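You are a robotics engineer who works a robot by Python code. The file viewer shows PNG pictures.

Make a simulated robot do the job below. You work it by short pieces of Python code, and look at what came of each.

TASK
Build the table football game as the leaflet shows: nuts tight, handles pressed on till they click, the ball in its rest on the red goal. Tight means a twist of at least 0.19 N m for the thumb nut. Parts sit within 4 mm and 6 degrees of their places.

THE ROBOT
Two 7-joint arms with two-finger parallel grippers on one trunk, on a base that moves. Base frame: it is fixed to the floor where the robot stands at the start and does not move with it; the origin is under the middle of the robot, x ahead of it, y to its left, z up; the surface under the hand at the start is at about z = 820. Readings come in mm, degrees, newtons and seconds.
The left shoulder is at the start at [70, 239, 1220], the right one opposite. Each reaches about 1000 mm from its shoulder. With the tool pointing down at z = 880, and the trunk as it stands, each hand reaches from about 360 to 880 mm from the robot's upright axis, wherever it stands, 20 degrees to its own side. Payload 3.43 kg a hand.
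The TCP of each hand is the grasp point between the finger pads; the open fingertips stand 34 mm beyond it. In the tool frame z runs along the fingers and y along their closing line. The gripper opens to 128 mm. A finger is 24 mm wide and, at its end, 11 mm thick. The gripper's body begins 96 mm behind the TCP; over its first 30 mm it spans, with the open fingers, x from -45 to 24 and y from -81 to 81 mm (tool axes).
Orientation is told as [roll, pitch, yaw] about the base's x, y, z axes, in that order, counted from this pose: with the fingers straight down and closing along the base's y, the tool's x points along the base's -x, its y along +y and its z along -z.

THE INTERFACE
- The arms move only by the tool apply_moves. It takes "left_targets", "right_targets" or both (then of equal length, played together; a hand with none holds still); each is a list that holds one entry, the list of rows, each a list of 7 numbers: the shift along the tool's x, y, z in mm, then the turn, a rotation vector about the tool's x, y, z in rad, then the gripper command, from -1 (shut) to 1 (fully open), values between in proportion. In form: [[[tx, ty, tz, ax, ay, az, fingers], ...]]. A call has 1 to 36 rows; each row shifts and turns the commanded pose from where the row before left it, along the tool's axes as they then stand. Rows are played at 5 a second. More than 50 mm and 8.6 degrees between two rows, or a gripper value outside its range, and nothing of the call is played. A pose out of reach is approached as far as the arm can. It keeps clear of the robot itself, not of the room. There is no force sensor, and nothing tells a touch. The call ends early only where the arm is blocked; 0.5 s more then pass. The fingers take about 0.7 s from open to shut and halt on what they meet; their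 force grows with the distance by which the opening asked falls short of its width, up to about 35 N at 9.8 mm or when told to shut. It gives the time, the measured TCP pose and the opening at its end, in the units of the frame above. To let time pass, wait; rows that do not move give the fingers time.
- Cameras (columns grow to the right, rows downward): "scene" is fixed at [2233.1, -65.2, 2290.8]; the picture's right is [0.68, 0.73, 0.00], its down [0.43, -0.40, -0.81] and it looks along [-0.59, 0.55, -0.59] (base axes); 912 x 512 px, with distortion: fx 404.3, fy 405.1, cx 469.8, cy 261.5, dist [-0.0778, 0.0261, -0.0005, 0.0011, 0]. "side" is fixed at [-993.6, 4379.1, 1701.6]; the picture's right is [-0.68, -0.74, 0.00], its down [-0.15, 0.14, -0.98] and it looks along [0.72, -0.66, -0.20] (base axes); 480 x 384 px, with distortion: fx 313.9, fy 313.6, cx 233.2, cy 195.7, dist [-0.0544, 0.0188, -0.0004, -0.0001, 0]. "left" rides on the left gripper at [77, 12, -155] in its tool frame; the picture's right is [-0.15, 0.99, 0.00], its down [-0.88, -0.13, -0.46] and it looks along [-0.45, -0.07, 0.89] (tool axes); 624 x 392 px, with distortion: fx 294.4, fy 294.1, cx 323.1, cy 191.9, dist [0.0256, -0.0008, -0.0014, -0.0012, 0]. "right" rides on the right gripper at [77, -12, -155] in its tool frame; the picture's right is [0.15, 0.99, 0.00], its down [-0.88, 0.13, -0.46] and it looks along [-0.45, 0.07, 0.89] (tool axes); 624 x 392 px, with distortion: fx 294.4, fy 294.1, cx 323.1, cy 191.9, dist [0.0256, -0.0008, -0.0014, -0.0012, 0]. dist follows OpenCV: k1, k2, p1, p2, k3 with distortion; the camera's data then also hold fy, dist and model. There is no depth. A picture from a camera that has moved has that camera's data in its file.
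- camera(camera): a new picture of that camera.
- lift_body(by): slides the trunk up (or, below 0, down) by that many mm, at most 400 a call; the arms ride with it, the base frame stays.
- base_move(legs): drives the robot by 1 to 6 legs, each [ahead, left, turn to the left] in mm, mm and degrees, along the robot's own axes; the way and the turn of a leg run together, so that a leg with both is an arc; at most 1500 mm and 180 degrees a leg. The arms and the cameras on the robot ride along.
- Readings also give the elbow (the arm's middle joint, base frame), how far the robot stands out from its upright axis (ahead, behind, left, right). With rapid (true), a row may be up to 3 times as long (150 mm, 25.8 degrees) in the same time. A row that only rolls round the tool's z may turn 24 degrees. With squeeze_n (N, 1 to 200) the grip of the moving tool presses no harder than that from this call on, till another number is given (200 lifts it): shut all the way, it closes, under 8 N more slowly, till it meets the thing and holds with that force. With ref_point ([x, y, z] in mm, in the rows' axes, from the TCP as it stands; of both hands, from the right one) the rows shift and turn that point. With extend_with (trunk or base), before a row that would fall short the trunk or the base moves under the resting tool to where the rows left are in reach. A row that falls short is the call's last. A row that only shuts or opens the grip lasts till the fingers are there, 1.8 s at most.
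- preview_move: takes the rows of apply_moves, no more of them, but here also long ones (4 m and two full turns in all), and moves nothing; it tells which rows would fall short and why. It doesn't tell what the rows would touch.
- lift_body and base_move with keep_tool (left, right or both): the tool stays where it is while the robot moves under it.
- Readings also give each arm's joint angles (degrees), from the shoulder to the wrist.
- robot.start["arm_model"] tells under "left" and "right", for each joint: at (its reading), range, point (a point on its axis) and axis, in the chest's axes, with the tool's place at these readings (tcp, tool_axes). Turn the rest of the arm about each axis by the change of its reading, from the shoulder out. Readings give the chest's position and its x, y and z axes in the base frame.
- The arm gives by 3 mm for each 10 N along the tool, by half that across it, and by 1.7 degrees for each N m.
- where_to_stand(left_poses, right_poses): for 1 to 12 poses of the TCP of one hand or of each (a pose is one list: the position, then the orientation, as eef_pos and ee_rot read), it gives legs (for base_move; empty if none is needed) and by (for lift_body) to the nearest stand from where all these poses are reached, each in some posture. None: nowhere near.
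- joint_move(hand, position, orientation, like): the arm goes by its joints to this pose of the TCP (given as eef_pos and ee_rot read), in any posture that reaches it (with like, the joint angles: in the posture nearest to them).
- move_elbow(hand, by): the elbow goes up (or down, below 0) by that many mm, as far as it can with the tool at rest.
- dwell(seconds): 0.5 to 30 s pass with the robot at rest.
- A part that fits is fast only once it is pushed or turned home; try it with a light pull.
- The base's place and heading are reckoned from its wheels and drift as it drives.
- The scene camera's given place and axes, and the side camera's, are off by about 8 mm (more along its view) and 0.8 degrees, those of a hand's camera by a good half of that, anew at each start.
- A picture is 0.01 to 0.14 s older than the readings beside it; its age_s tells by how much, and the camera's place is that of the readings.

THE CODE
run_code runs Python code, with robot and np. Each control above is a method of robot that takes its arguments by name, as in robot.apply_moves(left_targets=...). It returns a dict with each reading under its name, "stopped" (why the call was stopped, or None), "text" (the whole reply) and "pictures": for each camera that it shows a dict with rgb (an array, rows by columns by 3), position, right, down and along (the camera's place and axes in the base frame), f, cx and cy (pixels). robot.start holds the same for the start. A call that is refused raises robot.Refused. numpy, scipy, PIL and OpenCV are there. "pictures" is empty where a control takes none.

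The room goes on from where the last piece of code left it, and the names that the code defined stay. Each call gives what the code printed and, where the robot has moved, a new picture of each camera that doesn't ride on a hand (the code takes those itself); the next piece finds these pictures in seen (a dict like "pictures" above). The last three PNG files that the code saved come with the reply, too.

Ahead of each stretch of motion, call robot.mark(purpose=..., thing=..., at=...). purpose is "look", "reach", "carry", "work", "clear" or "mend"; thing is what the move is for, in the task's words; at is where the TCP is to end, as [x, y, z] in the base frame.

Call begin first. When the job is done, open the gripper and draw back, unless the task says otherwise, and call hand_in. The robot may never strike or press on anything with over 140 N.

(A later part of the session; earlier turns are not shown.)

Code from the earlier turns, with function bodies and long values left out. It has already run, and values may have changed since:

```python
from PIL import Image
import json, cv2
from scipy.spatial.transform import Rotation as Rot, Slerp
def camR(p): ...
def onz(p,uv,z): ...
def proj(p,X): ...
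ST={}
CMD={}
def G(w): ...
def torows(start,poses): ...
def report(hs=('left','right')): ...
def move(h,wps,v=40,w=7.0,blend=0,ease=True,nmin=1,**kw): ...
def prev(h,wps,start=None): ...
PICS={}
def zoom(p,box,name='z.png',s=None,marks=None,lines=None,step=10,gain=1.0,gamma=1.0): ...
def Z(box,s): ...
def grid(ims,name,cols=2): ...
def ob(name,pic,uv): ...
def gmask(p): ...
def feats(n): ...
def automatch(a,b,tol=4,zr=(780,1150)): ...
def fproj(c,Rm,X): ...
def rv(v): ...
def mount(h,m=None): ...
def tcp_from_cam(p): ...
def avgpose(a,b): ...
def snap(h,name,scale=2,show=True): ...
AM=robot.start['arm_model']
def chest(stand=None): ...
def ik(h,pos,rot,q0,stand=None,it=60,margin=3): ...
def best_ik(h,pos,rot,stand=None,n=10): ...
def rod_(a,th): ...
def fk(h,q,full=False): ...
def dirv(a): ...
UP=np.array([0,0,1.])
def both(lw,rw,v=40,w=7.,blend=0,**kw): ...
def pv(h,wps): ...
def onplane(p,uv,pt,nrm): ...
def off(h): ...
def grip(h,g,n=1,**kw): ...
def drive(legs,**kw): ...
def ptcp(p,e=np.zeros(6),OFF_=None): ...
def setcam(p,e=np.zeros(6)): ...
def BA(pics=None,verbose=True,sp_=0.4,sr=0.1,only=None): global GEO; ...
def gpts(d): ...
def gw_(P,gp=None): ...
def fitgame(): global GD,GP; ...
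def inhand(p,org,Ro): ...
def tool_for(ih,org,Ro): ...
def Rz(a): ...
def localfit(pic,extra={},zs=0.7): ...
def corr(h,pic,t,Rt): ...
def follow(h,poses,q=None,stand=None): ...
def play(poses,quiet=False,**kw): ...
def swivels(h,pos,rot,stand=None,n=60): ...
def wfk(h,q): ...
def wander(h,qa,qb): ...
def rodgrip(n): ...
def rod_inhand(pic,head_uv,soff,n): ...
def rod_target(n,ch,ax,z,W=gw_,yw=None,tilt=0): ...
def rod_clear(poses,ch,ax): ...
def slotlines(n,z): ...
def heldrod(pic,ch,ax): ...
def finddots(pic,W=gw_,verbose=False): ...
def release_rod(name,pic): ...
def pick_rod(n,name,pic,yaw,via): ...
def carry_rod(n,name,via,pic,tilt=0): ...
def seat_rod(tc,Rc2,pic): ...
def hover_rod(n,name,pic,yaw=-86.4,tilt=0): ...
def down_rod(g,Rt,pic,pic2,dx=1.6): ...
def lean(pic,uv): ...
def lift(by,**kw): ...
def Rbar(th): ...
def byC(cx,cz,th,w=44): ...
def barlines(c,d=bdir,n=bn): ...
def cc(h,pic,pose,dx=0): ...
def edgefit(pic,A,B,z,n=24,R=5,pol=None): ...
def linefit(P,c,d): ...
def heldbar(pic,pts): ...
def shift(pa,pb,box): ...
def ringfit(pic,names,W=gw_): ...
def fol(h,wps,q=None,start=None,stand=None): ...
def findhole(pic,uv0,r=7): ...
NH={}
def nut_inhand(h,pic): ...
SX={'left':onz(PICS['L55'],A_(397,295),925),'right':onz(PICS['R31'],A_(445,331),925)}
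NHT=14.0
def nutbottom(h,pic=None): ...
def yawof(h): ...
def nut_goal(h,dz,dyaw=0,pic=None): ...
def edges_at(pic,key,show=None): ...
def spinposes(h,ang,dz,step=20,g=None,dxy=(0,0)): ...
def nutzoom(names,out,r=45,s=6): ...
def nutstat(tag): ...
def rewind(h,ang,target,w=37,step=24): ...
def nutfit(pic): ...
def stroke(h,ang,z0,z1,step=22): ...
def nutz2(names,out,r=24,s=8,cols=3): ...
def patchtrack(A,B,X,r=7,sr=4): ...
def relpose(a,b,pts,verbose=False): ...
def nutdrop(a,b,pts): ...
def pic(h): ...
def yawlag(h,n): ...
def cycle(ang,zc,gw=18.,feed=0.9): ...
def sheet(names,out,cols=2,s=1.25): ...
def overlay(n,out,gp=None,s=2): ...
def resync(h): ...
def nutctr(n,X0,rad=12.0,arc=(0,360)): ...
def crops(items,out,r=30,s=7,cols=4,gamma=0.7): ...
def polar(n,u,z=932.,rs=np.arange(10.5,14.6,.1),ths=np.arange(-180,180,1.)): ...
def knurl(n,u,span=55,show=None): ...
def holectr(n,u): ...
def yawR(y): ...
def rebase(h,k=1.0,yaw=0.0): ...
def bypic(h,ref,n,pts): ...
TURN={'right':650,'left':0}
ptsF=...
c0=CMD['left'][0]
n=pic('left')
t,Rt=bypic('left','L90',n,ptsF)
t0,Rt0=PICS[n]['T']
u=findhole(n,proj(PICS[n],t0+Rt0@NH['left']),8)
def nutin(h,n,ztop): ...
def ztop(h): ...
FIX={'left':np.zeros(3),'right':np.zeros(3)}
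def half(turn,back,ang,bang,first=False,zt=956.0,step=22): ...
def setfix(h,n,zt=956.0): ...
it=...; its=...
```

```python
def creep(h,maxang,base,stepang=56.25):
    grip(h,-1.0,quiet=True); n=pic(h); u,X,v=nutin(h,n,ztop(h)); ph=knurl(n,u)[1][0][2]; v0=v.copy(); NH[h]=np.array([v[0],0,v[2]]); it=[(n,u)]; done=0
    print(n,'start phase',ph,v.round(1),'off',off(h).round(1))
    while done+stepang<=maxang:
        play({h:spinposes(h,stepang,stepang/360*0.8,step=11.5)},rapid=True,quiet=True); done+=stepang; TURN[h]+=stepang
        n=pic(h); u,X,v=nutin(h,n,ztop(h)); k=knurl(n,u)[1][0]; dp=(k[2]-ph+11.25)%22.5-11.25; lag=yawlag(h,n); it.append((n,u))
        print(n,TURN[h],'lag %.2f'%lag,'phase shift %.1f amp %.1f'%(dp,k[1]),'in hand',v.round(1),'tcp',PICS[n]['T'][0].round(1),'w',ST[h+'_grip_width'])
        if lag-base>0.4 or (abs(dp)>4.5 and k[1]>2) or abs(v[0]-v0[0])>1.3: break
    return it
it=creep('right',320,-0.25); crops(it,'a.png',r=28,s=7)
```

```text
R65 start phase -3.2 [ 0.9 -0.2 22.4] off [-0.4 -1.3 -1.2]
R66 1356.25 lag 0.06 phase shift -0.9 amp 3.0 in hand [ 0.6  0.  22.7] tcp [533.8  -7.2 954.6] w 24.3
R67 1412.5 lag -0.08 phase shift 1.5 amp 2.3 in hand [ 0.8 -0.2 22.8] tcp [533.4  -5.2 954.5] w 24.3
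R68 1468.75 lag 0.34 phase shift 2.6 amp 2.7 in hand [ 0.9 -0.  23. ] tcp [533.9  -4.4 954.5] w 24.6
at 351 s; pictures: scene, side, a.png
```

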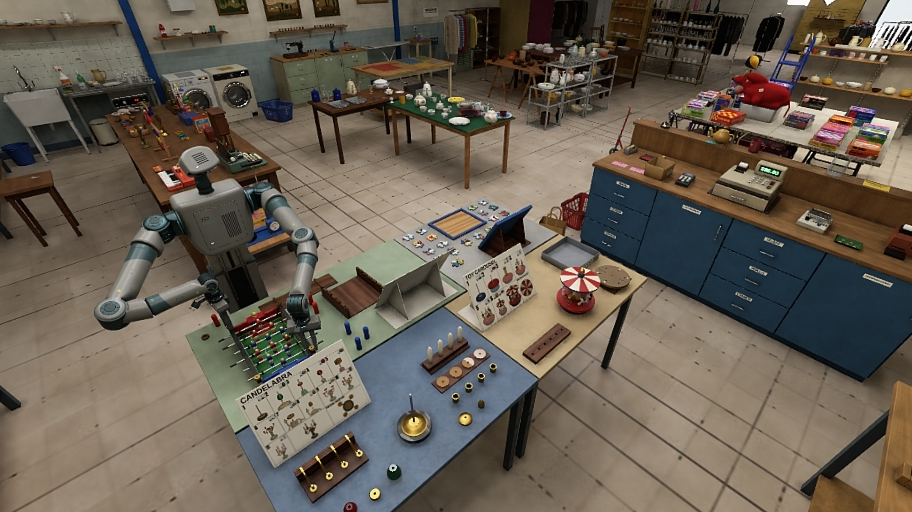

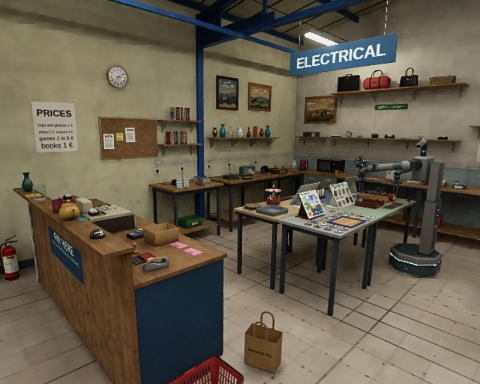

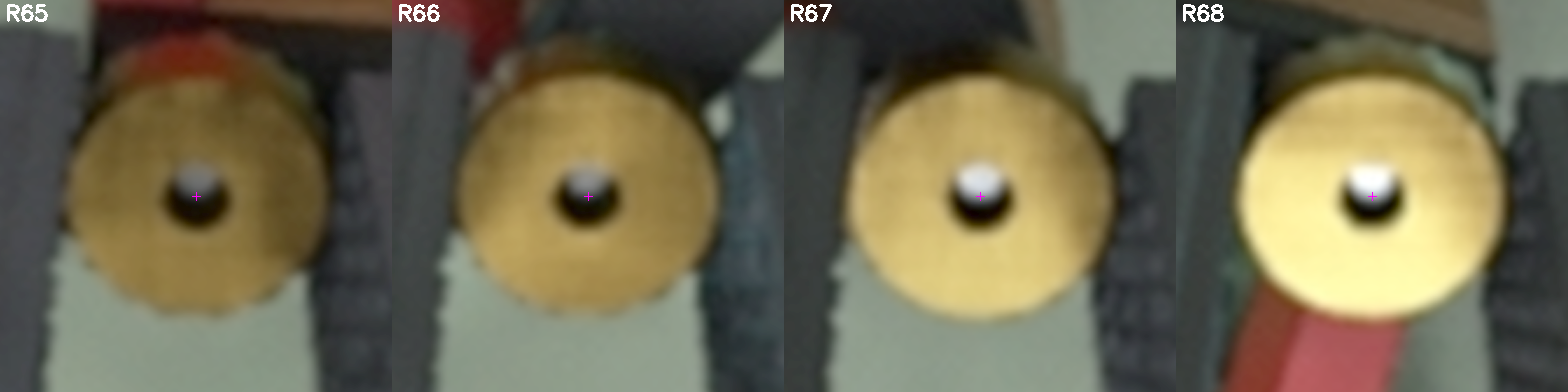

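```python
def confirm(h,nprev,tries=4):
    u,X,v=nutin(h,nprev,ztop(h)); ph=knurl(nprev,u)[1][0][2]; it=[(nprev,u)]
    for k in range(tries):
        play({h:spinposes(h,11.25,0.0,step=4)},quiet=True); TURN[h]+=11.25
        n=pic(h); u,X,v=nutin(h,n,ztop(h)); kk=knurl(n,u)[1][0]; dp=(kk[2]-ph+5)%22.5-5; ph=kk[2]; it.append((n,u))
        print(n,TURN[h],'lag %.2f'%yawlag(h,n),'slip %.1f amp %.1f'%(dp,kk[1]),'in hand',v.round(1),'tcp',PICS[n]['T'][0].round(1),'w',ST[h+'_grip_width'])
        if dp>7.5: break
    return it
it=confirm('right','R68'); crops(it,'a.png',r=28,s=7)
```

```text
R69 1480.0 lag 0.31 slip -2.0 amp 1.6 in hand [ 1.1  0.  24.1] tcp [534.6  -4.2 955.6] w 24.9
R70 1491.25 lag 0.58 slip 13.1 amp 3.4 in hand [ 1.2 -0.  24.3] tcp [535.2  -4.  955.8] w 24.5
at 353 s; pictures: scene, side, a.png
```

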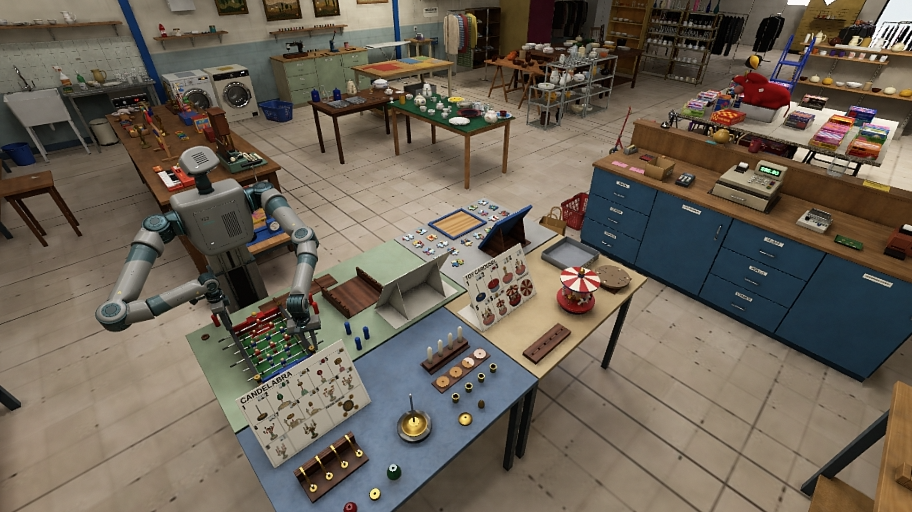

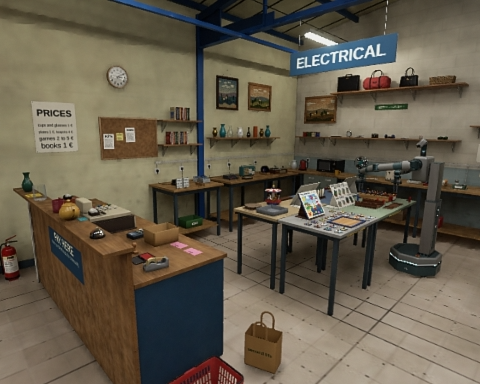

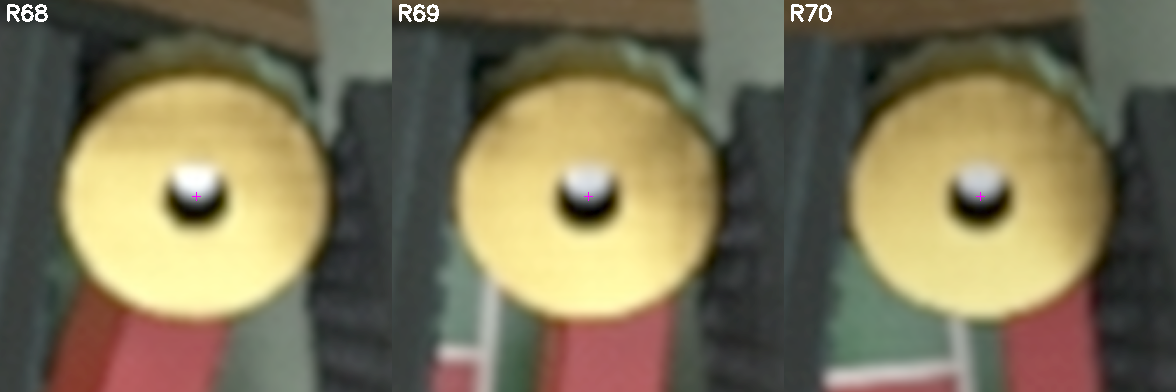

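```python
it2=confirm('right','R70',tries=1)
def farrim(items,out):
    ims=[]
    for n,u in items:
        im=polar(n,u,rs=np.arange(10.5,19,.1),ths=np.arange(110,251,1.)); im=(255*(np.clip(im,0,255)/255)**0.55).astype(np.uint8)
        im=cv2.resize(im,None,fx=8,fy=2,interpolation=cv2.INTER_CUBIC); cv2.putText(im,n,(5,20),0,0.7,(255,255,255),2)
        for k in range(0,141,10): cv2.line(im,(k*8+4,0),(k*8+4,10),(255,0,255),1)
        ims.append(im)
    Image.fromarray(np.vstack(ims)).save(out)
farrim(it+it2[1:],'a.png')
```

```text
R71 1502.5 lag 0.50 slip -0.1 amp 1.7 in hand [ 1.4 -0.1 24.8] tcp [535.9  -4.9 956.3] w 24.5
at 354 s; pictures: scene, side, a.png
```

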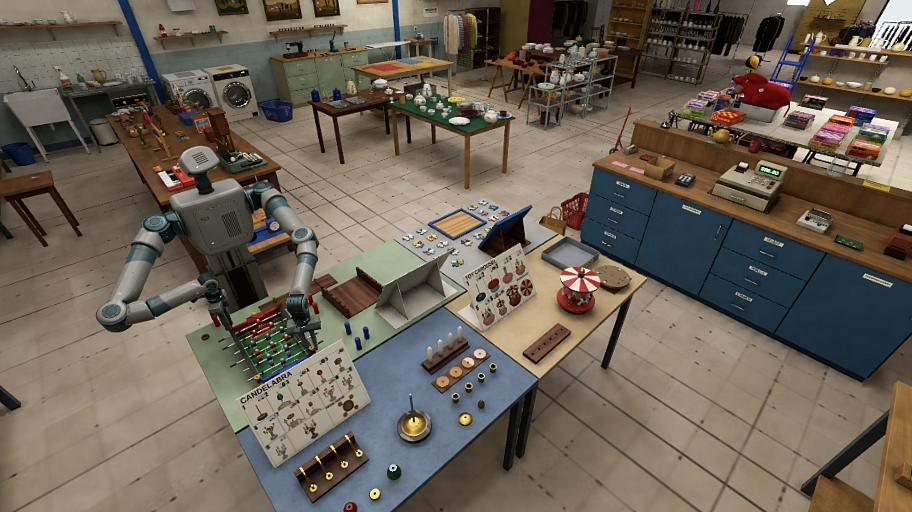

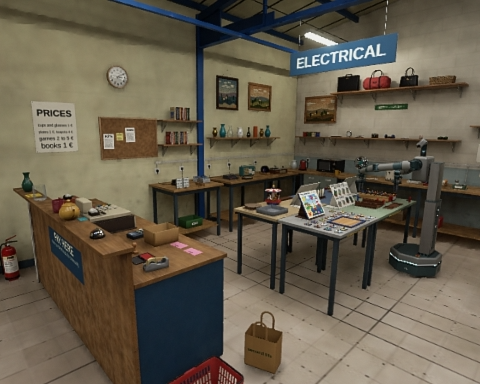

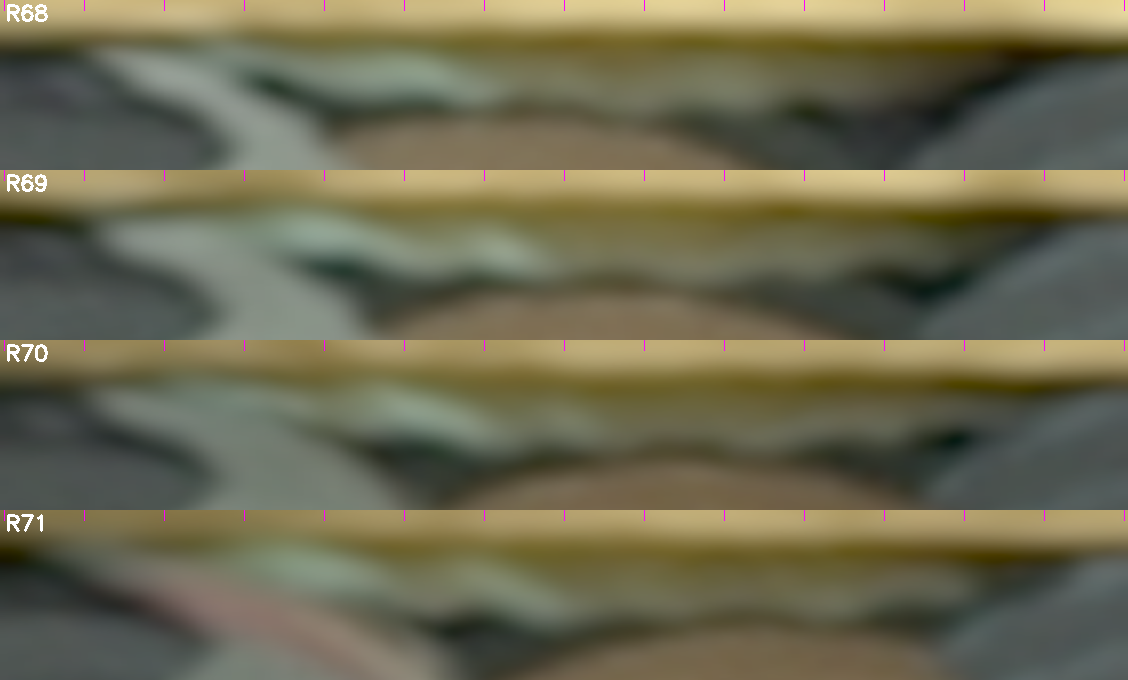

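```python
its=[]
its+=half(None,'left',322,322)
it=half('left',None,322,0); its+=it; setfix('left',it[-1][0],zt=955.5)
its+=half(None,'left',230,230)
crops(its,'a.png',r=28,s=7)
```

```text
left L98 open   966 tcp [917.3 228.2 956.4] off [ 0.2 -2.  -0.1] nut in hand [-1.2 -1.  23.5] lag -0.40 w 37.6 J7 156 knurl (np.float64(3.99), np.float64(5.6))
left L99 turned 1288 tcp [918.8 229.1 956. ] off [ 1.1 -1.6  0.5] nut in hand [-1.4 -0.2 23.9] lag -0.29 w 24.7 J7 -165 knurl (np.float64(2.6), np.float64(9.3))
left L100 open   1288 tcp [916.3 230.5 955.6] off [-0.8 -0.2 -0.7] nut in hand [-1.5 -0.3 23.5] lag -0.22 w 37.8 J7 65 knurl (np.float64(2.64), np.float64(4.2))
at 365 s; pictures: scene, side, a.png
```

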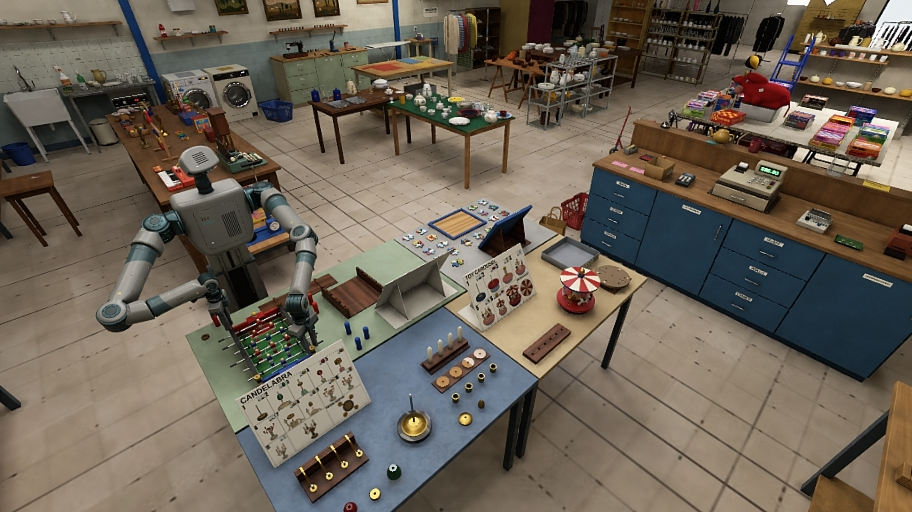

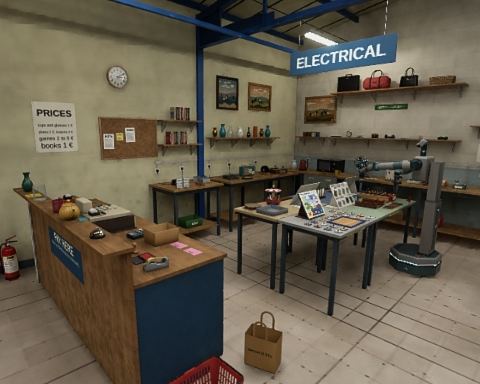

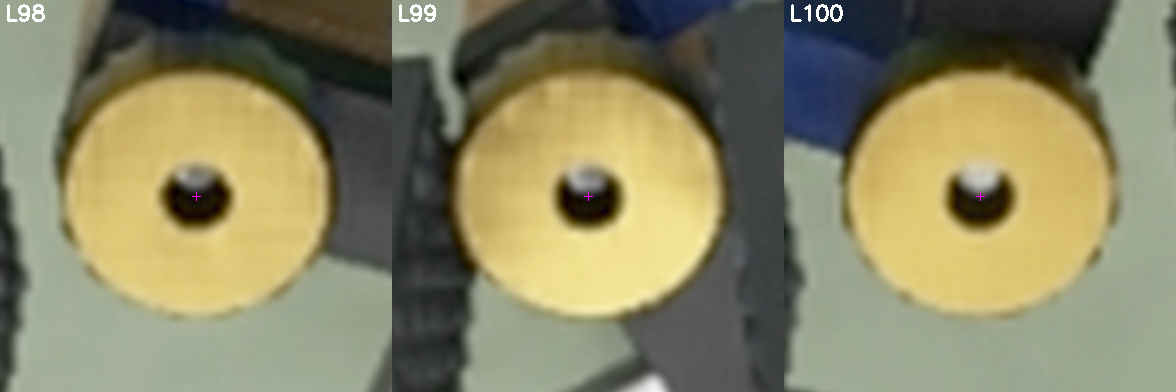

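```python
h='left'; grip(h,-1.0,quiet=True); NH[h]=np.array([-0.4,0,23.]); it=[]
n=pic(h); u,X,v=nutin(h,n,ztop(h)); it.append((n,u)); print(n,v,knurl(n,u)[1][0])
for ang in (124,45,22):
    play({h:spinposes(h,ang,ang/360*0.8,step=14 if ang>50 else 9)},rapid=True,quiet=True); TURN[h]+=ang
    n=pic(h); u,X,v=nutin(h,n,ztop(h)); k=knurl(n,u)[1][0]; lag=yawlag(h,n); it.append((n,u))
    print(n,TURN[h],'lag %.2f'%lag,'phase %.1f amp %.1f'%(k[2],k[1]),'in hand',v.round(1),'tcp',PICS[n]['T'][0].round(1),'w',ST[h+'_grip_width'],'J7',ST[h+'_joint angles'][6])
    if lag>0.05 or abs(v[0]+1.4)>1.3: break
crops(it,'a.png',r=28,s=7); farrim(it,'b.png')
```

```text
L101 [-1.7 -0.2 23.6] (16, np.float64(3.91), np.float64(2.1))
L102 1412 lag -0.41 phase 2.3 amp 7.1 in hand [-1.7 -0.2 23.8] tcp [919.9 231.1 955.5] w 24.6 J7 -58.9
L103 1457 lag -0.04 phase 3.0 amp 4.0 in hand [-1.8 -0.2 23.9] tcp [919.4 230.2 955.5] w 24.6 J7 -103.6
L104 1479 lag -0.36 phase -1.1 amp 0.8 in hand [-0.3 -0.1 23.3] tcp [918.1 230.3 954.8] w 24.8 J7 -126.4
at 371 s; pictures: scene, side, a.png, b.png
```

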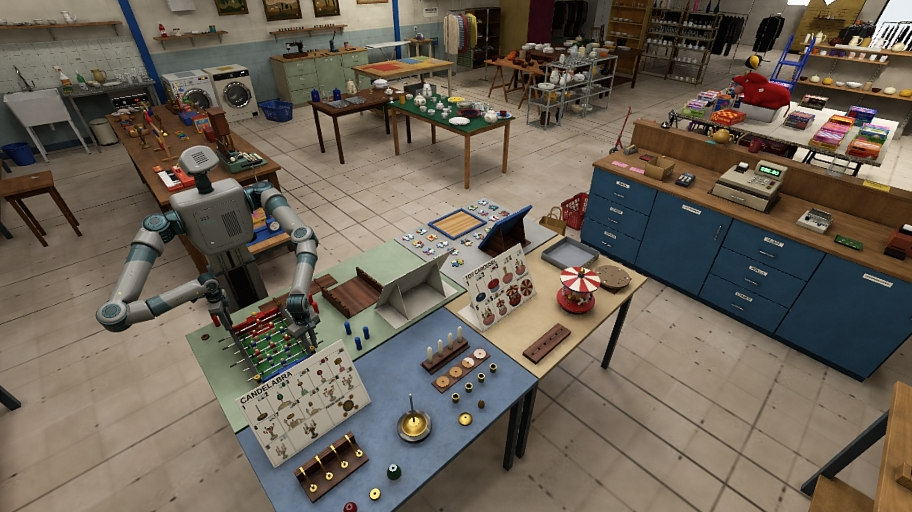

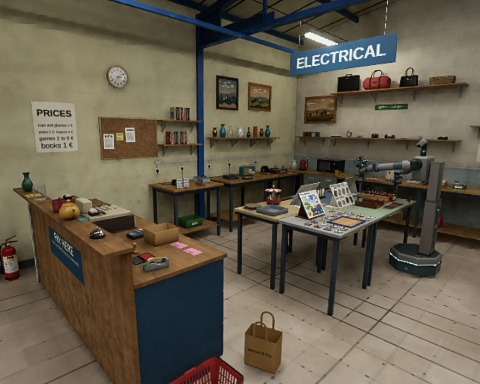

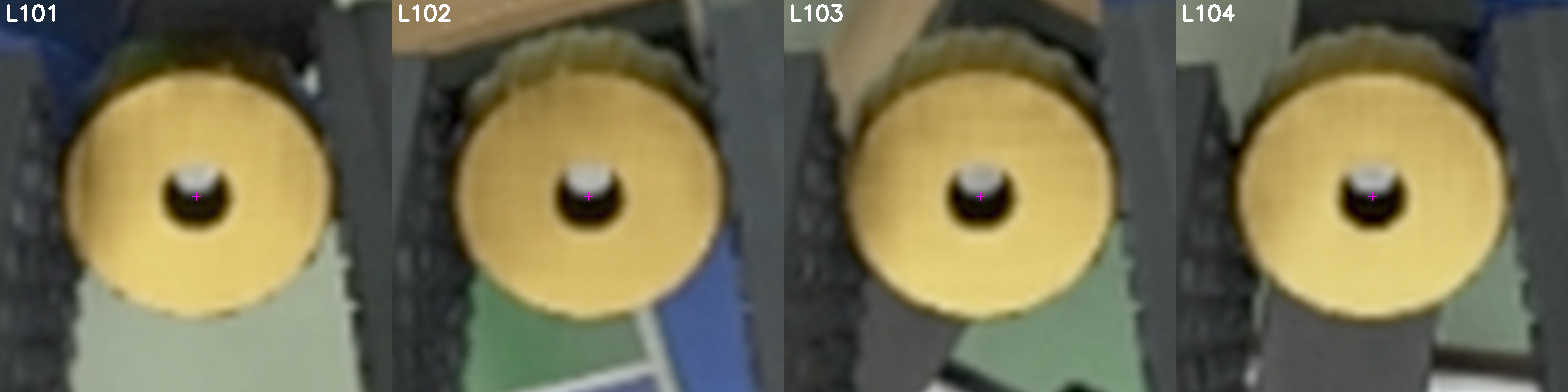

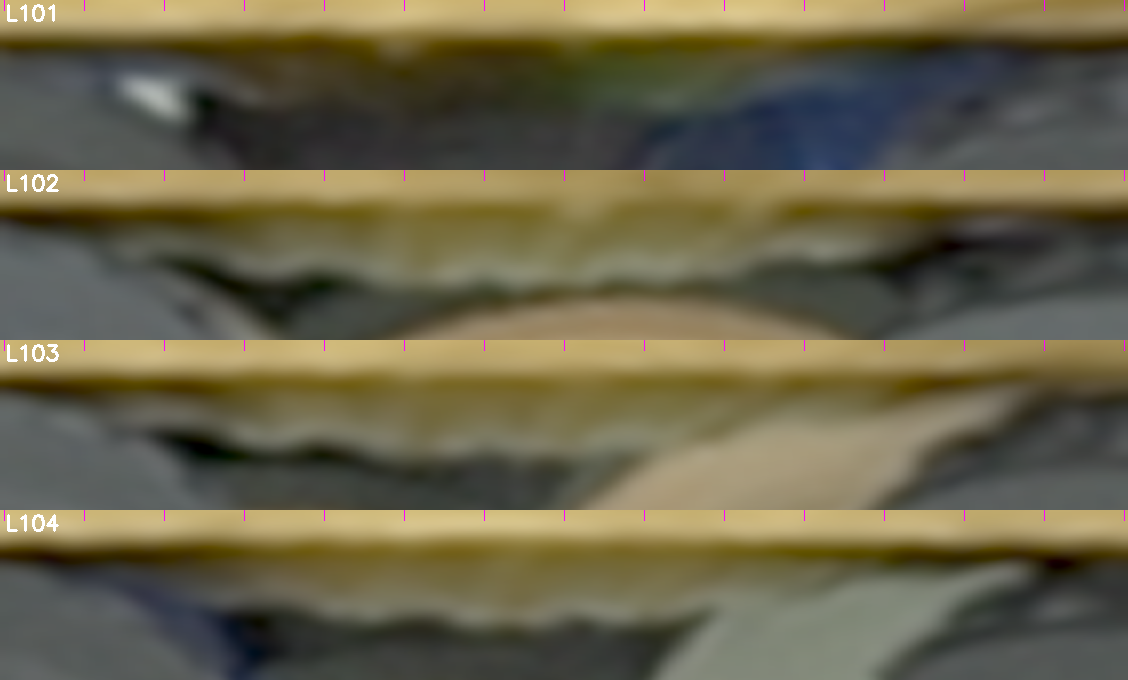

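```python
NH['left']=np.array([0.4,0,23.])
it=confirm('left','L104',tries=2); farrim(it,'b.png')
```

```text
L105 1490.25 lag 0.25 slip 7.4 amp 3.3 in hand [-1.  -0.2 23.6] tcp [919.2 228.9 955.1] w 24.6
L106 1501.5 lag -0.08 slip -2.5 amp 1.6 in hand [-1.9 -0.2 24.1] tcp [919.  229.3 955.6] w 24.6
at 373 s; pictures: scene, side, b.png
```

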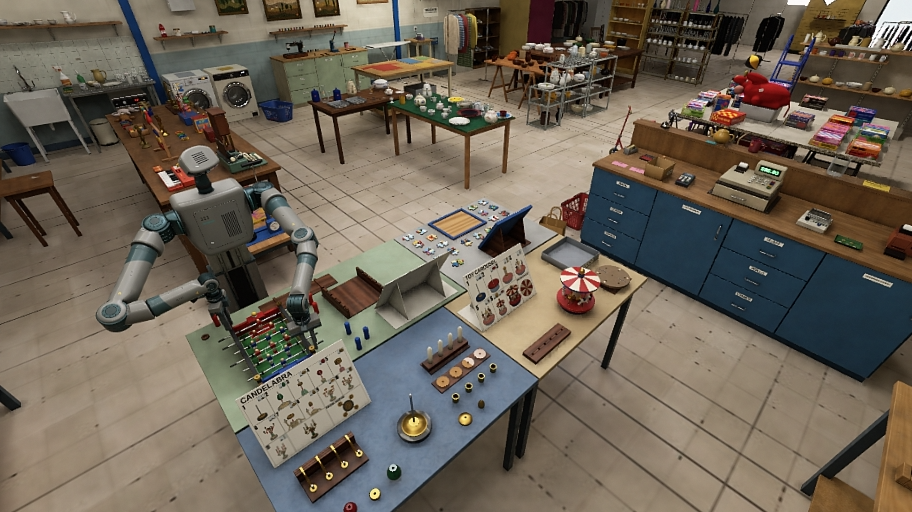

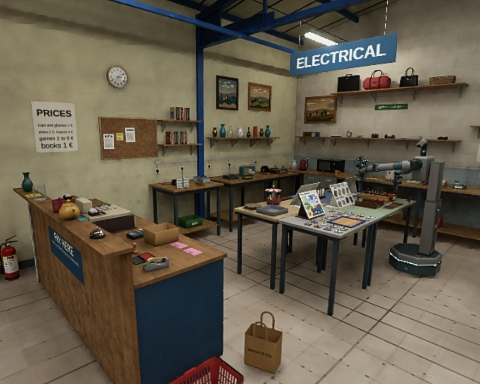

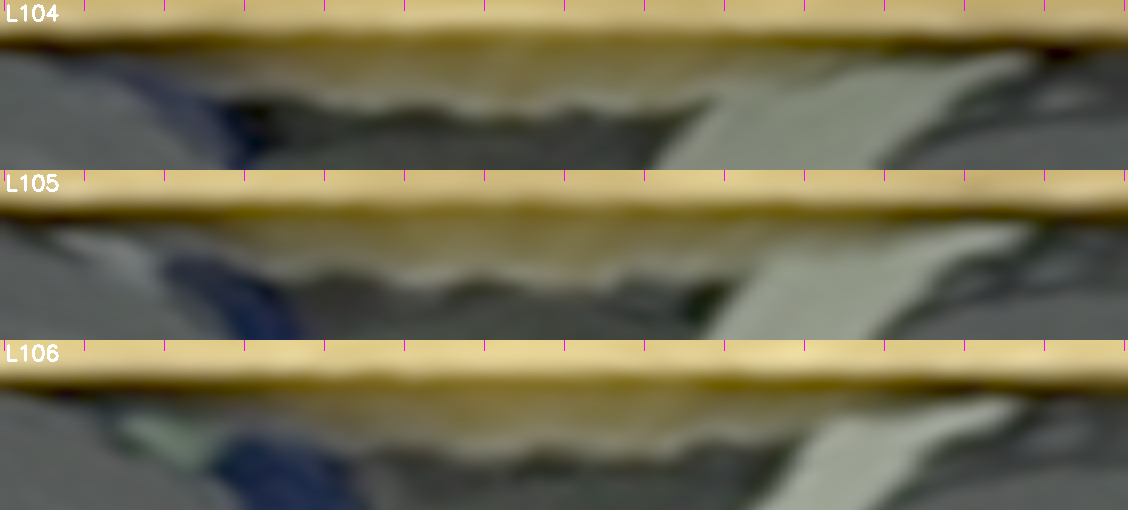

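```python
robot.mark(purpose='clear',thing='thumb nuts',at=[919,229,985])
m0=pic('right'); n0=pic('left')
play({h:[[CMD[h][0],CMD[h][1],G(42)]] for h in('left','right')},quiet=True)
n=pic('left'); m=pic('right')
def autorel(a,b):
    """pose change from tracked corners, depth guessed at z=870"""
    A=PICS[a]; g=cv2.cvtColor(A['rgb'],cv2.COLOR_RGB2GRAY); mask=np.zeros_like(g); mask[8:255,8:-8]=1; mask[130:,205:430]=0
    c=cv2.goodFeaturesToTrack(g,60,0.03,12,mask=mask).reshape(-1,2)
    B=relpose(a,b,[((2*u+.5,2*v+.5),870) for u,v in c],True)
    return np.degrees(Rot.from_matrix(camR(B)@camR(A).T).as_rotvec())
print('left',autorel(n0,n).round(2).tolist(),yawlag('left',n0),yawlag('left',n)); print('right',autorel(m0,m).round(2).tolist(),yawlag('right',m0),yawlag('right',m))
for a_,b_ in(('L78','L79'),('R54','R55')): print(a_,autorel(a_,b_).round(2).tolist())
sheet([n,m],'a.png'); report()
```

```text
L107 L108 46 corr [-0.45, 0.73, 0.16, 0.06, -0.02, -0.05] rms 0.39 cam dz -0.39
left [0.08, 0.05, -0.66] -0.07827339714981155 -0.6833025589433354
R72 R73 29 corr [0.2, -0.43, 0.13, 0.05, 0.09, -0.04] rms 0.37 cam dz -0.7
right [0.2, 0.13, -0.03] 0.19624804028504947 0.21478069159496516
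L78 L79 39 corr [-1.3, -0.05, 0.87, -0.11, -0.23, 0.03] rms 0.29 cam dz 1.3
L78 [0.36, -0.47, -0.52]
R54 R55 32 corr [-0.14, 0.12, -0.37, 0.02, -0.06, 0.13] rms 0.21 cam dz 1.06
R54 [0.01, 0.06, -0.51]
left pos [918.5 229.8 955.5] rot [  0.1  -0.1 171.8] w 41.5 | meas-cmd [ 0.7 -1.3 -0.4] [-0.1  0.1 -0.7] J [  82.    6. -103.   44.   94.  -75. -149.]
right pos [536.   -5.9 956. ] rot [ 0.1  0.  62.8] w 42.2 | meas-cmd [ 0.9 -1.3 -0.3] [0.  0.1 0.3] J [ 65.  42. -92. 136.  64. -90.  31.]
t 373.9 stopped None chest [153.3, 159.9, 1348.4]
at 374 s; pictures: scene, side, a.png
```

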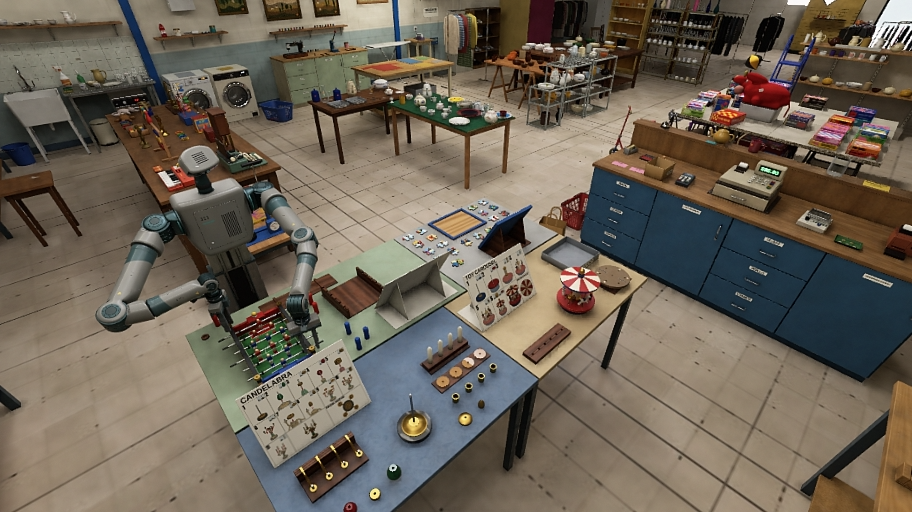

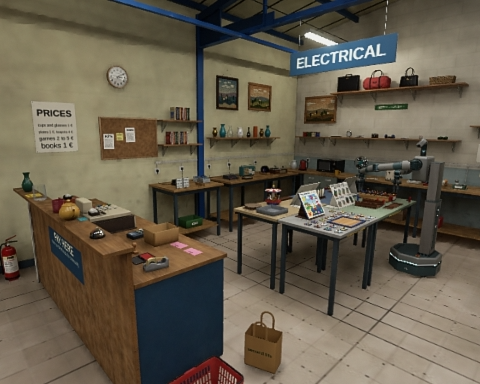

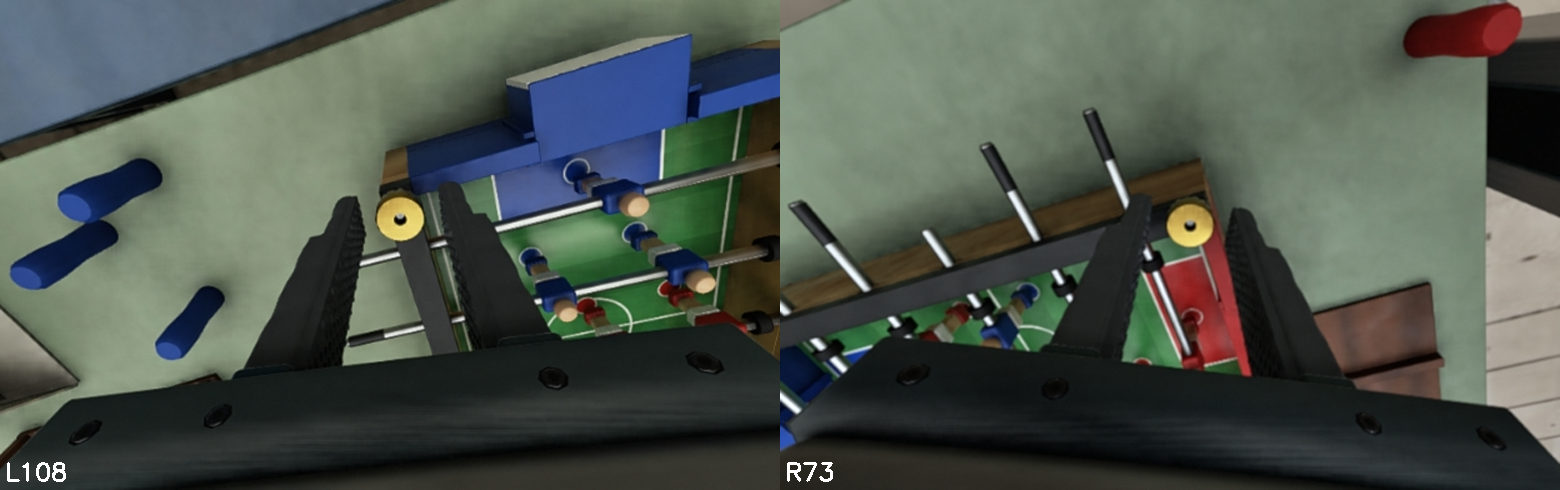

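```python
print([k for k in PICS][:30])
def toolR(w,th,top):
    w=np.array([np.cos(np.radians(w)),np.sin(np.radians(w)),0.]); s,c=np.sin(np.radians(th)),np.cos(np.radians(th))
    z=-s*w-c*UP; x=(c*w-s*UP)*(-1 if top else 1); return np.c_[x,np.cross(z,x),z]
ql=np.array(ST['left_joint angles']); qr=np.array(ST['right_joint angles'])
def best(h,pos,R,seeds,stand=None):
    out=[]
    for q0 in seeds:
        q,e,el=ik(h,pos,R,q0,stand,80)
        if e<1: rg=np.array(AM[h]['range']); out.append((round(np.min(np.minimum(q-rg[:,0],rg[:,1]-q))),q.round(0).tolist(),el.round(0).tolist()))
    return out
def seeds(): return [np.array([j1,40,-j1-25,100,75,-75,j7],float) for j1 in(60,90) for j7 in(-130,0,130)]
for h,pos,w in (('right',[569,-127,901],-90),('right',[755,-127,901],-90),('left',[696,349,901],90),('left',[882,349,901],90)):
    for top in (True,False):
        for psi in (0,25):
            R=rod_(np.array([0,1.,0]),np.radians(-psi))@toolR(w,45,top)
            o_=best(h,pos,R,seeds()); o_.sort(key=lambda o:-o[0]); print(h,pos,'top' if top else 'under',psi,o_[:2])
```

```text
['L0', 'R0', 'L1', 'L2', 'side0', 'scene0', 'R1', 'L3', 'R2', 'R3', 'R4', 'R5', 'L4', 'R6', 'R7', 'R8', 'R9', 'L5', 'R10', 'L6', 'R11', 'L7', 'L8', 'L9', 'L10', 'L11', 'L12', 'R12', 'R13', 'R14']
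right [569, -127, 901] top 0 [(34, [37.0, 71.0, -73.0, 110.0, 111.0, -43.0, 102.0], [329.0, -477.0, 1220.0]), (34, [38.0, 71.0, -73.0, 110.0, 111.0, -43.0, 102.0], [329.0, -477.0, 1221.0])]
right [569, -127, 901] top 25 [(26, [28.0, 76.0, -72.0, 118.0, 105.0, -18.0, 86.0], [291.0, -490.0, 1234.0]), (26, [29.0, 76.0, -73.0, 118.0, 106.0, -18.0, 85.0], [293.0, -490.0, 1236.0])]
right [569, -127, 901] under 0 [(34, [43.0, 72.0, -79.0, 110.0, 113.0, -41.0, -79.0], [336.0, -478.0, 1230.0]), (34, [52.0, 72.0, -91.0, 110.0, 117.0, -38.0, -81.0], [348.0, -479.0, 1245.0])]
right [569, -127, 901] under 25 [(26, [25.0, 76.0, -69.0, 118.0, 104.0, -19.0, -93.0], [288.0, -489.0, 1230.0]), (26, [40.0, 77.0, -86.0, 118.0, 110.0, -15.0, -98.0], [306.0, -491.0, 1249.0])]
right [755, -127, 901] top 0 [(48, [50.0, 52.0, -69.0, 77.0, 116.0, -62.0, 96.0], [450.0, -398.0, 1171.0]), (47, [51.0, 52.0, -71.0, 77.0, 117.0, -61.0, 95.0], [452.0, -399.0, 1175.0])]
right [755, -127, 901] top 25 [(51, [43.0, 58.0, -67.0, 90.0, 113.0, -38.0, 80.0], [398.0, -430.0, 1171.0]), (50, [43.0, 58.0, -68.0, 90.0, 114.0, -38.0, 80.0], [399.0, -430.0, 1172.0])]
right [755, -127, 901] under 0 [(49, [50.0, 51.0, -68.0, 77.0, 115.0, -62.0, -84.0], [449.0, -397.0, 1168.0]), (48, [51.0, 52.0, -69.0, 77.0, 116.0, -62.0, -84.0], [451.0, -398.0, 1172.0])]
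right [755, -127, 901] under 25 [(53, [40.0, 58.0, -63.0, 90.0, 111.0, -40.0, -98.0], [394.0, -428.0, 1162.0]), (47, [46.0, 59.0, -73.0, 90.0, 117.0, -36.0, -101.0], [405.0, -432.0, 1183.0])]
left [696, 349, 901] top 0 [(48, [48.0, 52.0, -72.0, 96.0, 105.0, -50.0, 113.0], [440.0, 715.0, 1163.0]), (48, [46.0, 51.0, -70.0, 96.0, 104.0, -52.0, 113.0], [436.0, 714.0, 1157.0])]
left [696, 349, 901] top 25 [(38, [41.0, 57.0, -73.0, 106.0, 88.0, -28.0, 109.0], [397.0, 740.0, 1162.0]), (38, [42.0, 57.0, -73.0, 106.0, 88.0, -28.0, 109.0], [398.0, 740.0, 1163.0])]
left [696, 349, 901] under 0 [(48, [46.0, 51.0, -69.0, 96.0, 104.0, -52.0, -67.0], [435.0, 713.0, 1154.0]), (48, [49.0, 52.0, -74.0, 96.0, 106.0, -50.0, -67.0], [442.0, 716.0, 1167.0])]
left [696, 349, 901] under 25 [(38, [38.0, 56.0, -67.0, 106.0, 87.0, -31.0, -72.0], [389.0, 737.0, 1150.0]), (38, [53.0, 58.0, -89.0, 106.0, 92.0, -20.0, -71.0], [422.0, 744.0, 1197.0])]
left [882, 349, 901] top 0 [(45, [59.0, 28.0, -67.0, 47.0, 112.0, -70.0, 91.0], [561.0, 574.0, 1159.0]), (44, [60.0, 29.0, -70.0, 46.0, 115.0, -68.0, 91.0], [564.0, 576.0, 1165.0])]
left [882, 349, 901] top 25 [(58, [51.0, 37.0, -64.0, 68.0, 106.0, -46.0, 83.0], [505.0, 634.0, 1134.0]), (54, [53.0, 38.0, -69.0, 68.0, 110.0, -44.0, 82.0], [510.0, 638.0, 1144.0])]
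left [882, 349, 901] under 0 [(45, [59.0, 28.0, -67.0, 47.0, 112.0, -70.0, -89.0], [561.0, 574.0, 1159.0]), (44, [59.0, 28.0, -68.0, 46.0, 113.0, -69.0, -89.0], [562.0, 574.0, 1160.0])]
left [882, 349, 901] under 25 [(58, [51.0, 37.0, -64.0, 68.0, 106.0, -46.0, -97.0], [506.0, 634.0, 1134.0]), (54, [53.0, 38.0, -68.0, 68.0, 110.0, -44.0, -98.0], [509.0, 638.0, 1143.0])]
at 374 s; pictures: none, as the robot has not moved
```

```python
for h,pos,ws in (('right',[355.7,-40.8,868],(-90,-60,-120)),('right',[518,393,868],(-90,-110,-127)),('right',[601,385,868],(-130,-150,-170)),('left',[845.8,435.3,868],(180,150,120)),('left',[933.3,485.1,868],(180,150)),('left',[966,423,868],(180,150))):
    for w in ws:
        o_=best(h,pos,toolR(w,45,False),seeds()); o_.sort(key=lambda o:-o[0]); print(h,pos,w,o_[:2])
sheet(['L1','L2','L3','L4'],'a.png')
import os; print([f for f in os.listdir('.') if not f[1].isdigit()])
```

```text
right [355.7, -40.8, 868] -90 [(9, [13.0, 74.0, -78.0, 135.0, 57.0, -24.0, -39.0], [260.0, -485.0, 1204.0]), (9, [18.0, 74.0, -83.0, 135.0, 55.0, -23.0, -36.0], [268.0, -485.0, 1208.0])]
right [355.7, -40.8, 868] -60 [(15, [29.0, 68.0, -82.0, 129.0, 86.0, -47.0, -77.0], [316.0, -465.0, 1179.0]), (15, [33.0, 68.0, -87.0, 129.0, 87.0, -45.0, -76.0], [325.0, -465.0, 1186.0])]
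right [355.7, -40.8, 868] -120 [(4, [36.0, 71.0, -121.0, 140.0, 141.0, 36.0, -112.0], [303.0, -477.0, 1203.0]), (4, [-23.0, 69.0, -51.0, 140.0, -4.0, -27.0, 25.0], [169.0, -473.0, 1179.0])]
right [518, 393, 868] -90 [(32, [44.0, 9.0, -91.0, 103.0, 41.0, -48.0, 5.0], [517.0, -112.0, 1040.0]), (31, [49.0, 8.0, -96.0, 103.0, 40.0, -44.0, 11.0], [540.0, -110.0, 1064.0])]
right [518, 393, 868] -110 [(30, [37.0, 7.0, -89.0, 108.0, 16.0, -59.0, 31.0], [478.0, -100.0, 1006.0]), (30, [38.0, 7.0, -90.0, 108.0, 16.0, -59.0, 31.0], [481.0, -100.0, 1008.0])]
right [518, 393, 868] -127 [(26, [35.0, 3.0, -92.0, 109.0, 2.0, -71.0, 50.0], [462.0, -73.0, 994.0]), (26, [31.0, 3.0, -88.0, 109.0, 1.0, -71.0, 45.0], [439.0, -73.0, 979.0])]
right [601, 385, 868] -130 [(27, [39.0, 4.0, -88.0, 102.0, 7.0, -65.0, 48.0], [492.0, -81.0, 1016.0]), (27, [37.0, 4.0, -85.0, 102.0, 7.0, -66.0, 45.0], [479.0, -79.0, 1006.0])]
right [601, 385, 868] -150 [(21, [38.0, -2.0, -91.0, 99.0, -3.0, -81.0, 68.0], [481.0, -35.0, 1011.0]), (21, [32.0, -2.0, -84.0, 99.0, -7.0, -80.0, 60.0], [445.0, -33.0, 986.0])]
right [601, 385, 868] -170 [(14, [38.0, -9.0, -93.0, 92.0, -7.0, -95.0, 84.0], [473.0, 20.0, 1016.0]), (10, [56.0, -13.0, -111.0, 92.0, 12.0, -94.0, 107.0], [551.0, 46.0, 1106.0])]
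left [845.8, 435.3, 868] 180 [(47, [41.0, 43.0, -68.0, 97.0, 14.0, -56.0, 66.0], [447.0, 670.0, 1108.0]), (47, [59.0, 45.0, -95.0, 97.0, 13.0, -52.0, 85.0], [495.0, 680.0, 1179.0])]
left [845.8, 435.3, 868] 150 [(53, [38.0, 48.0, -60.0, 91.0, 48.0, -34.0, 13.0], [424.0, 695.0, 1117.0]), (53, [44.0, 49.0, -69.0, 91.0, 47.0, -31.0, 19.0], [437.0, 702.0, 1140.0])]
left [845.8, 435.3, 868] 120 [(60, [48.0, 46.0, -67.0, 74.0, 104.0, -41.0, -58.0], [462.0, 688.0, 1146.0]), (59, [49.0, 47.0, -69.0, 74.0, 105.0, -40.0, -58.0], [464.0, 689.0, 1150.0])]
left [933.3, 485.1, 868] 180 [(63, [47.0, 40.0, -67.0, 78.0, 24.0, -44.0, 54.0], [484.0, 649.0, 1123.0]), (55, [62.0, 42.0, -92.0, 78.0, 24.0, -38.0, 73.0], [518.0, 659.0, 1186.0])]
left [933.3, 485.1, 868] 150 [(66, [53.0, 43.0, -74.0, 68.0, 79.0, -26.0, -13.0], [490.0, 670.0, 1158.0]), (66, [51.0, 43.0, -69.0, 68.0, 77.0, -28.0, -13.0], [485.0, 667.0, 1147.0])]
left [966, 423, 868] 180 [(55, [50.0, 32.0, -68.0, 72.0, 23.0, -46.0, 54.0], [520.0, 596.0, 1116.0]), (54, [63.0, 33.0, -93.0, 72.0, 26.0, -40.0, 73.0], [554.0, 606.0, 1179.0])]
left [966, 423, 868] 150 [(59, [55.0, 36.0, -73.0, 63.0, 72.0, -28.0, -7.0], [524.0, 622.0, 1146.0]), (58, [53.0, 35.0, -69.0, 63.0, 70.0, -30.0, -8.0], [520.0, 620.0, 1137.0])]
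['now.json', '.link', 'r.png', '.new', 'a.png', '.mark', 'c.png', 's.png', '.shown', 'l.png', 'z.png', 'printed.txt', 'pics', 'side.png', 'b.png']
at 374 s; pictures: a.png
```

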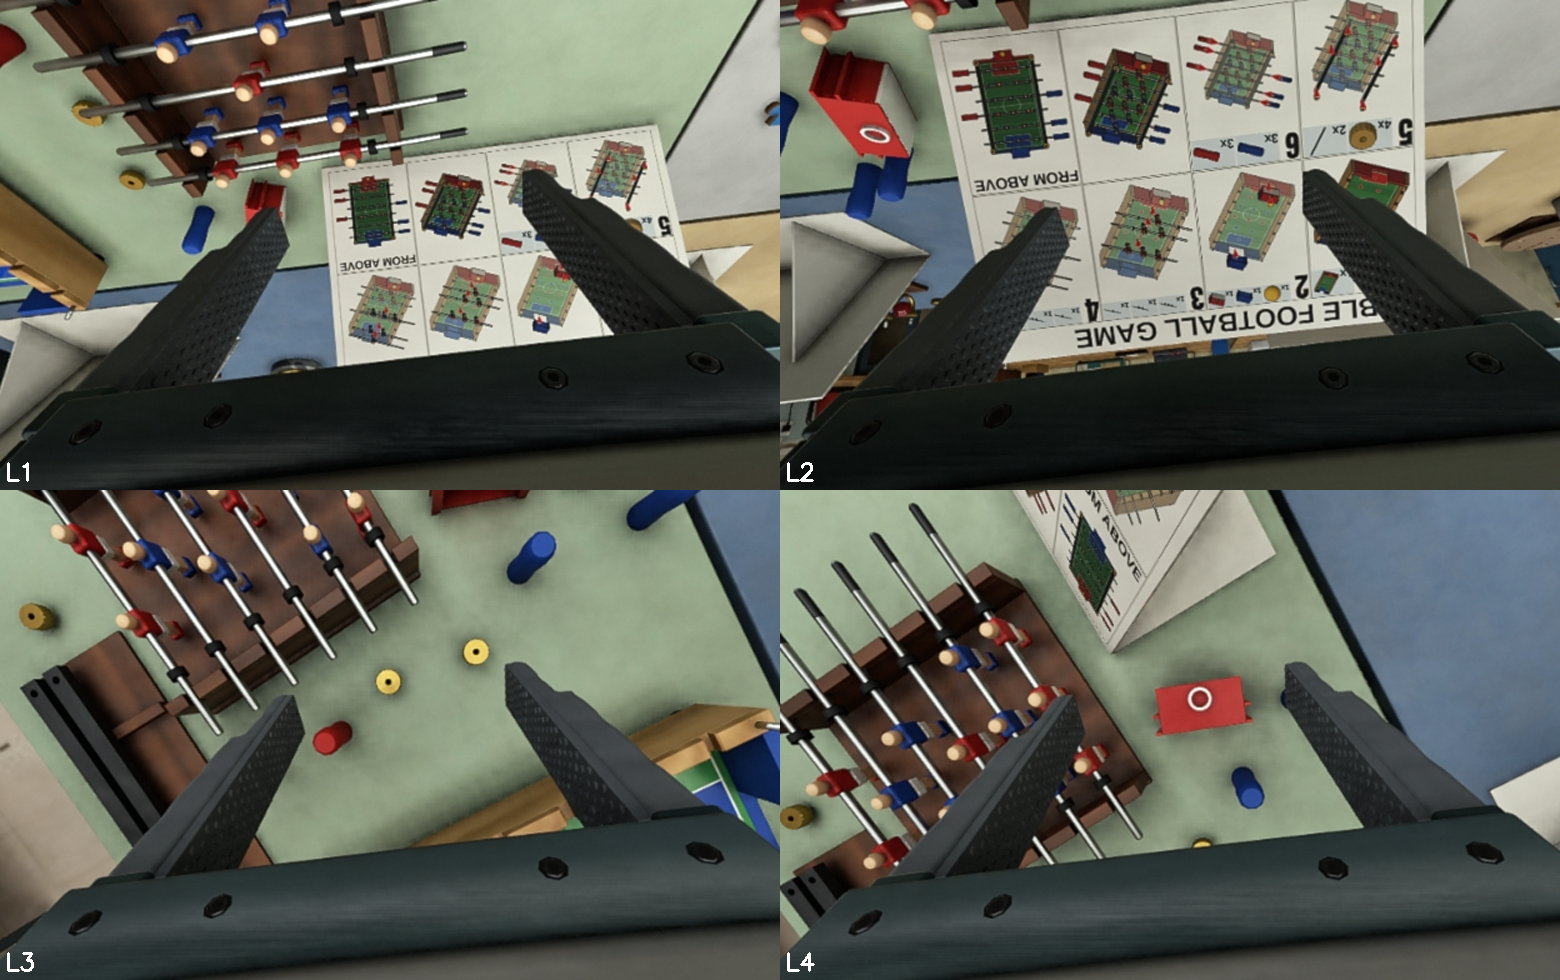

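```python
p=PICS['L2']; im=p['rgb'][20:140,125:245]; im=cv2.resize(im,None,fx=9,fy=9,interpolation=cv2.INTER_LANCZOS4); Image.fromarray(im).save('a.png')
HND={'a':[355.7,-40.8],'b':[601,385],'c':[518,393],'d':[845.8,435.3],'e':[933.3,485.1],'f':[966,423]}
crops([('L75',proj(PICS['L75'],[*HND['b'],860])),('L75',proj(PICS['L75'],[*HND['c'],860])),('L87',proj(PICS['L87'],[*HND['b'],860])),('R56',proj(PICS['R56'],[*HND['a'],860])),('L108',proj(PICS['L108'],[*HND['f'],860])),('L108',proj(PICS['L108'],[*HND['d'],860]))],'b.png',r=65,s=4,cols=3)
```

```text
at 374 s; pictures: a.png, b.png
```

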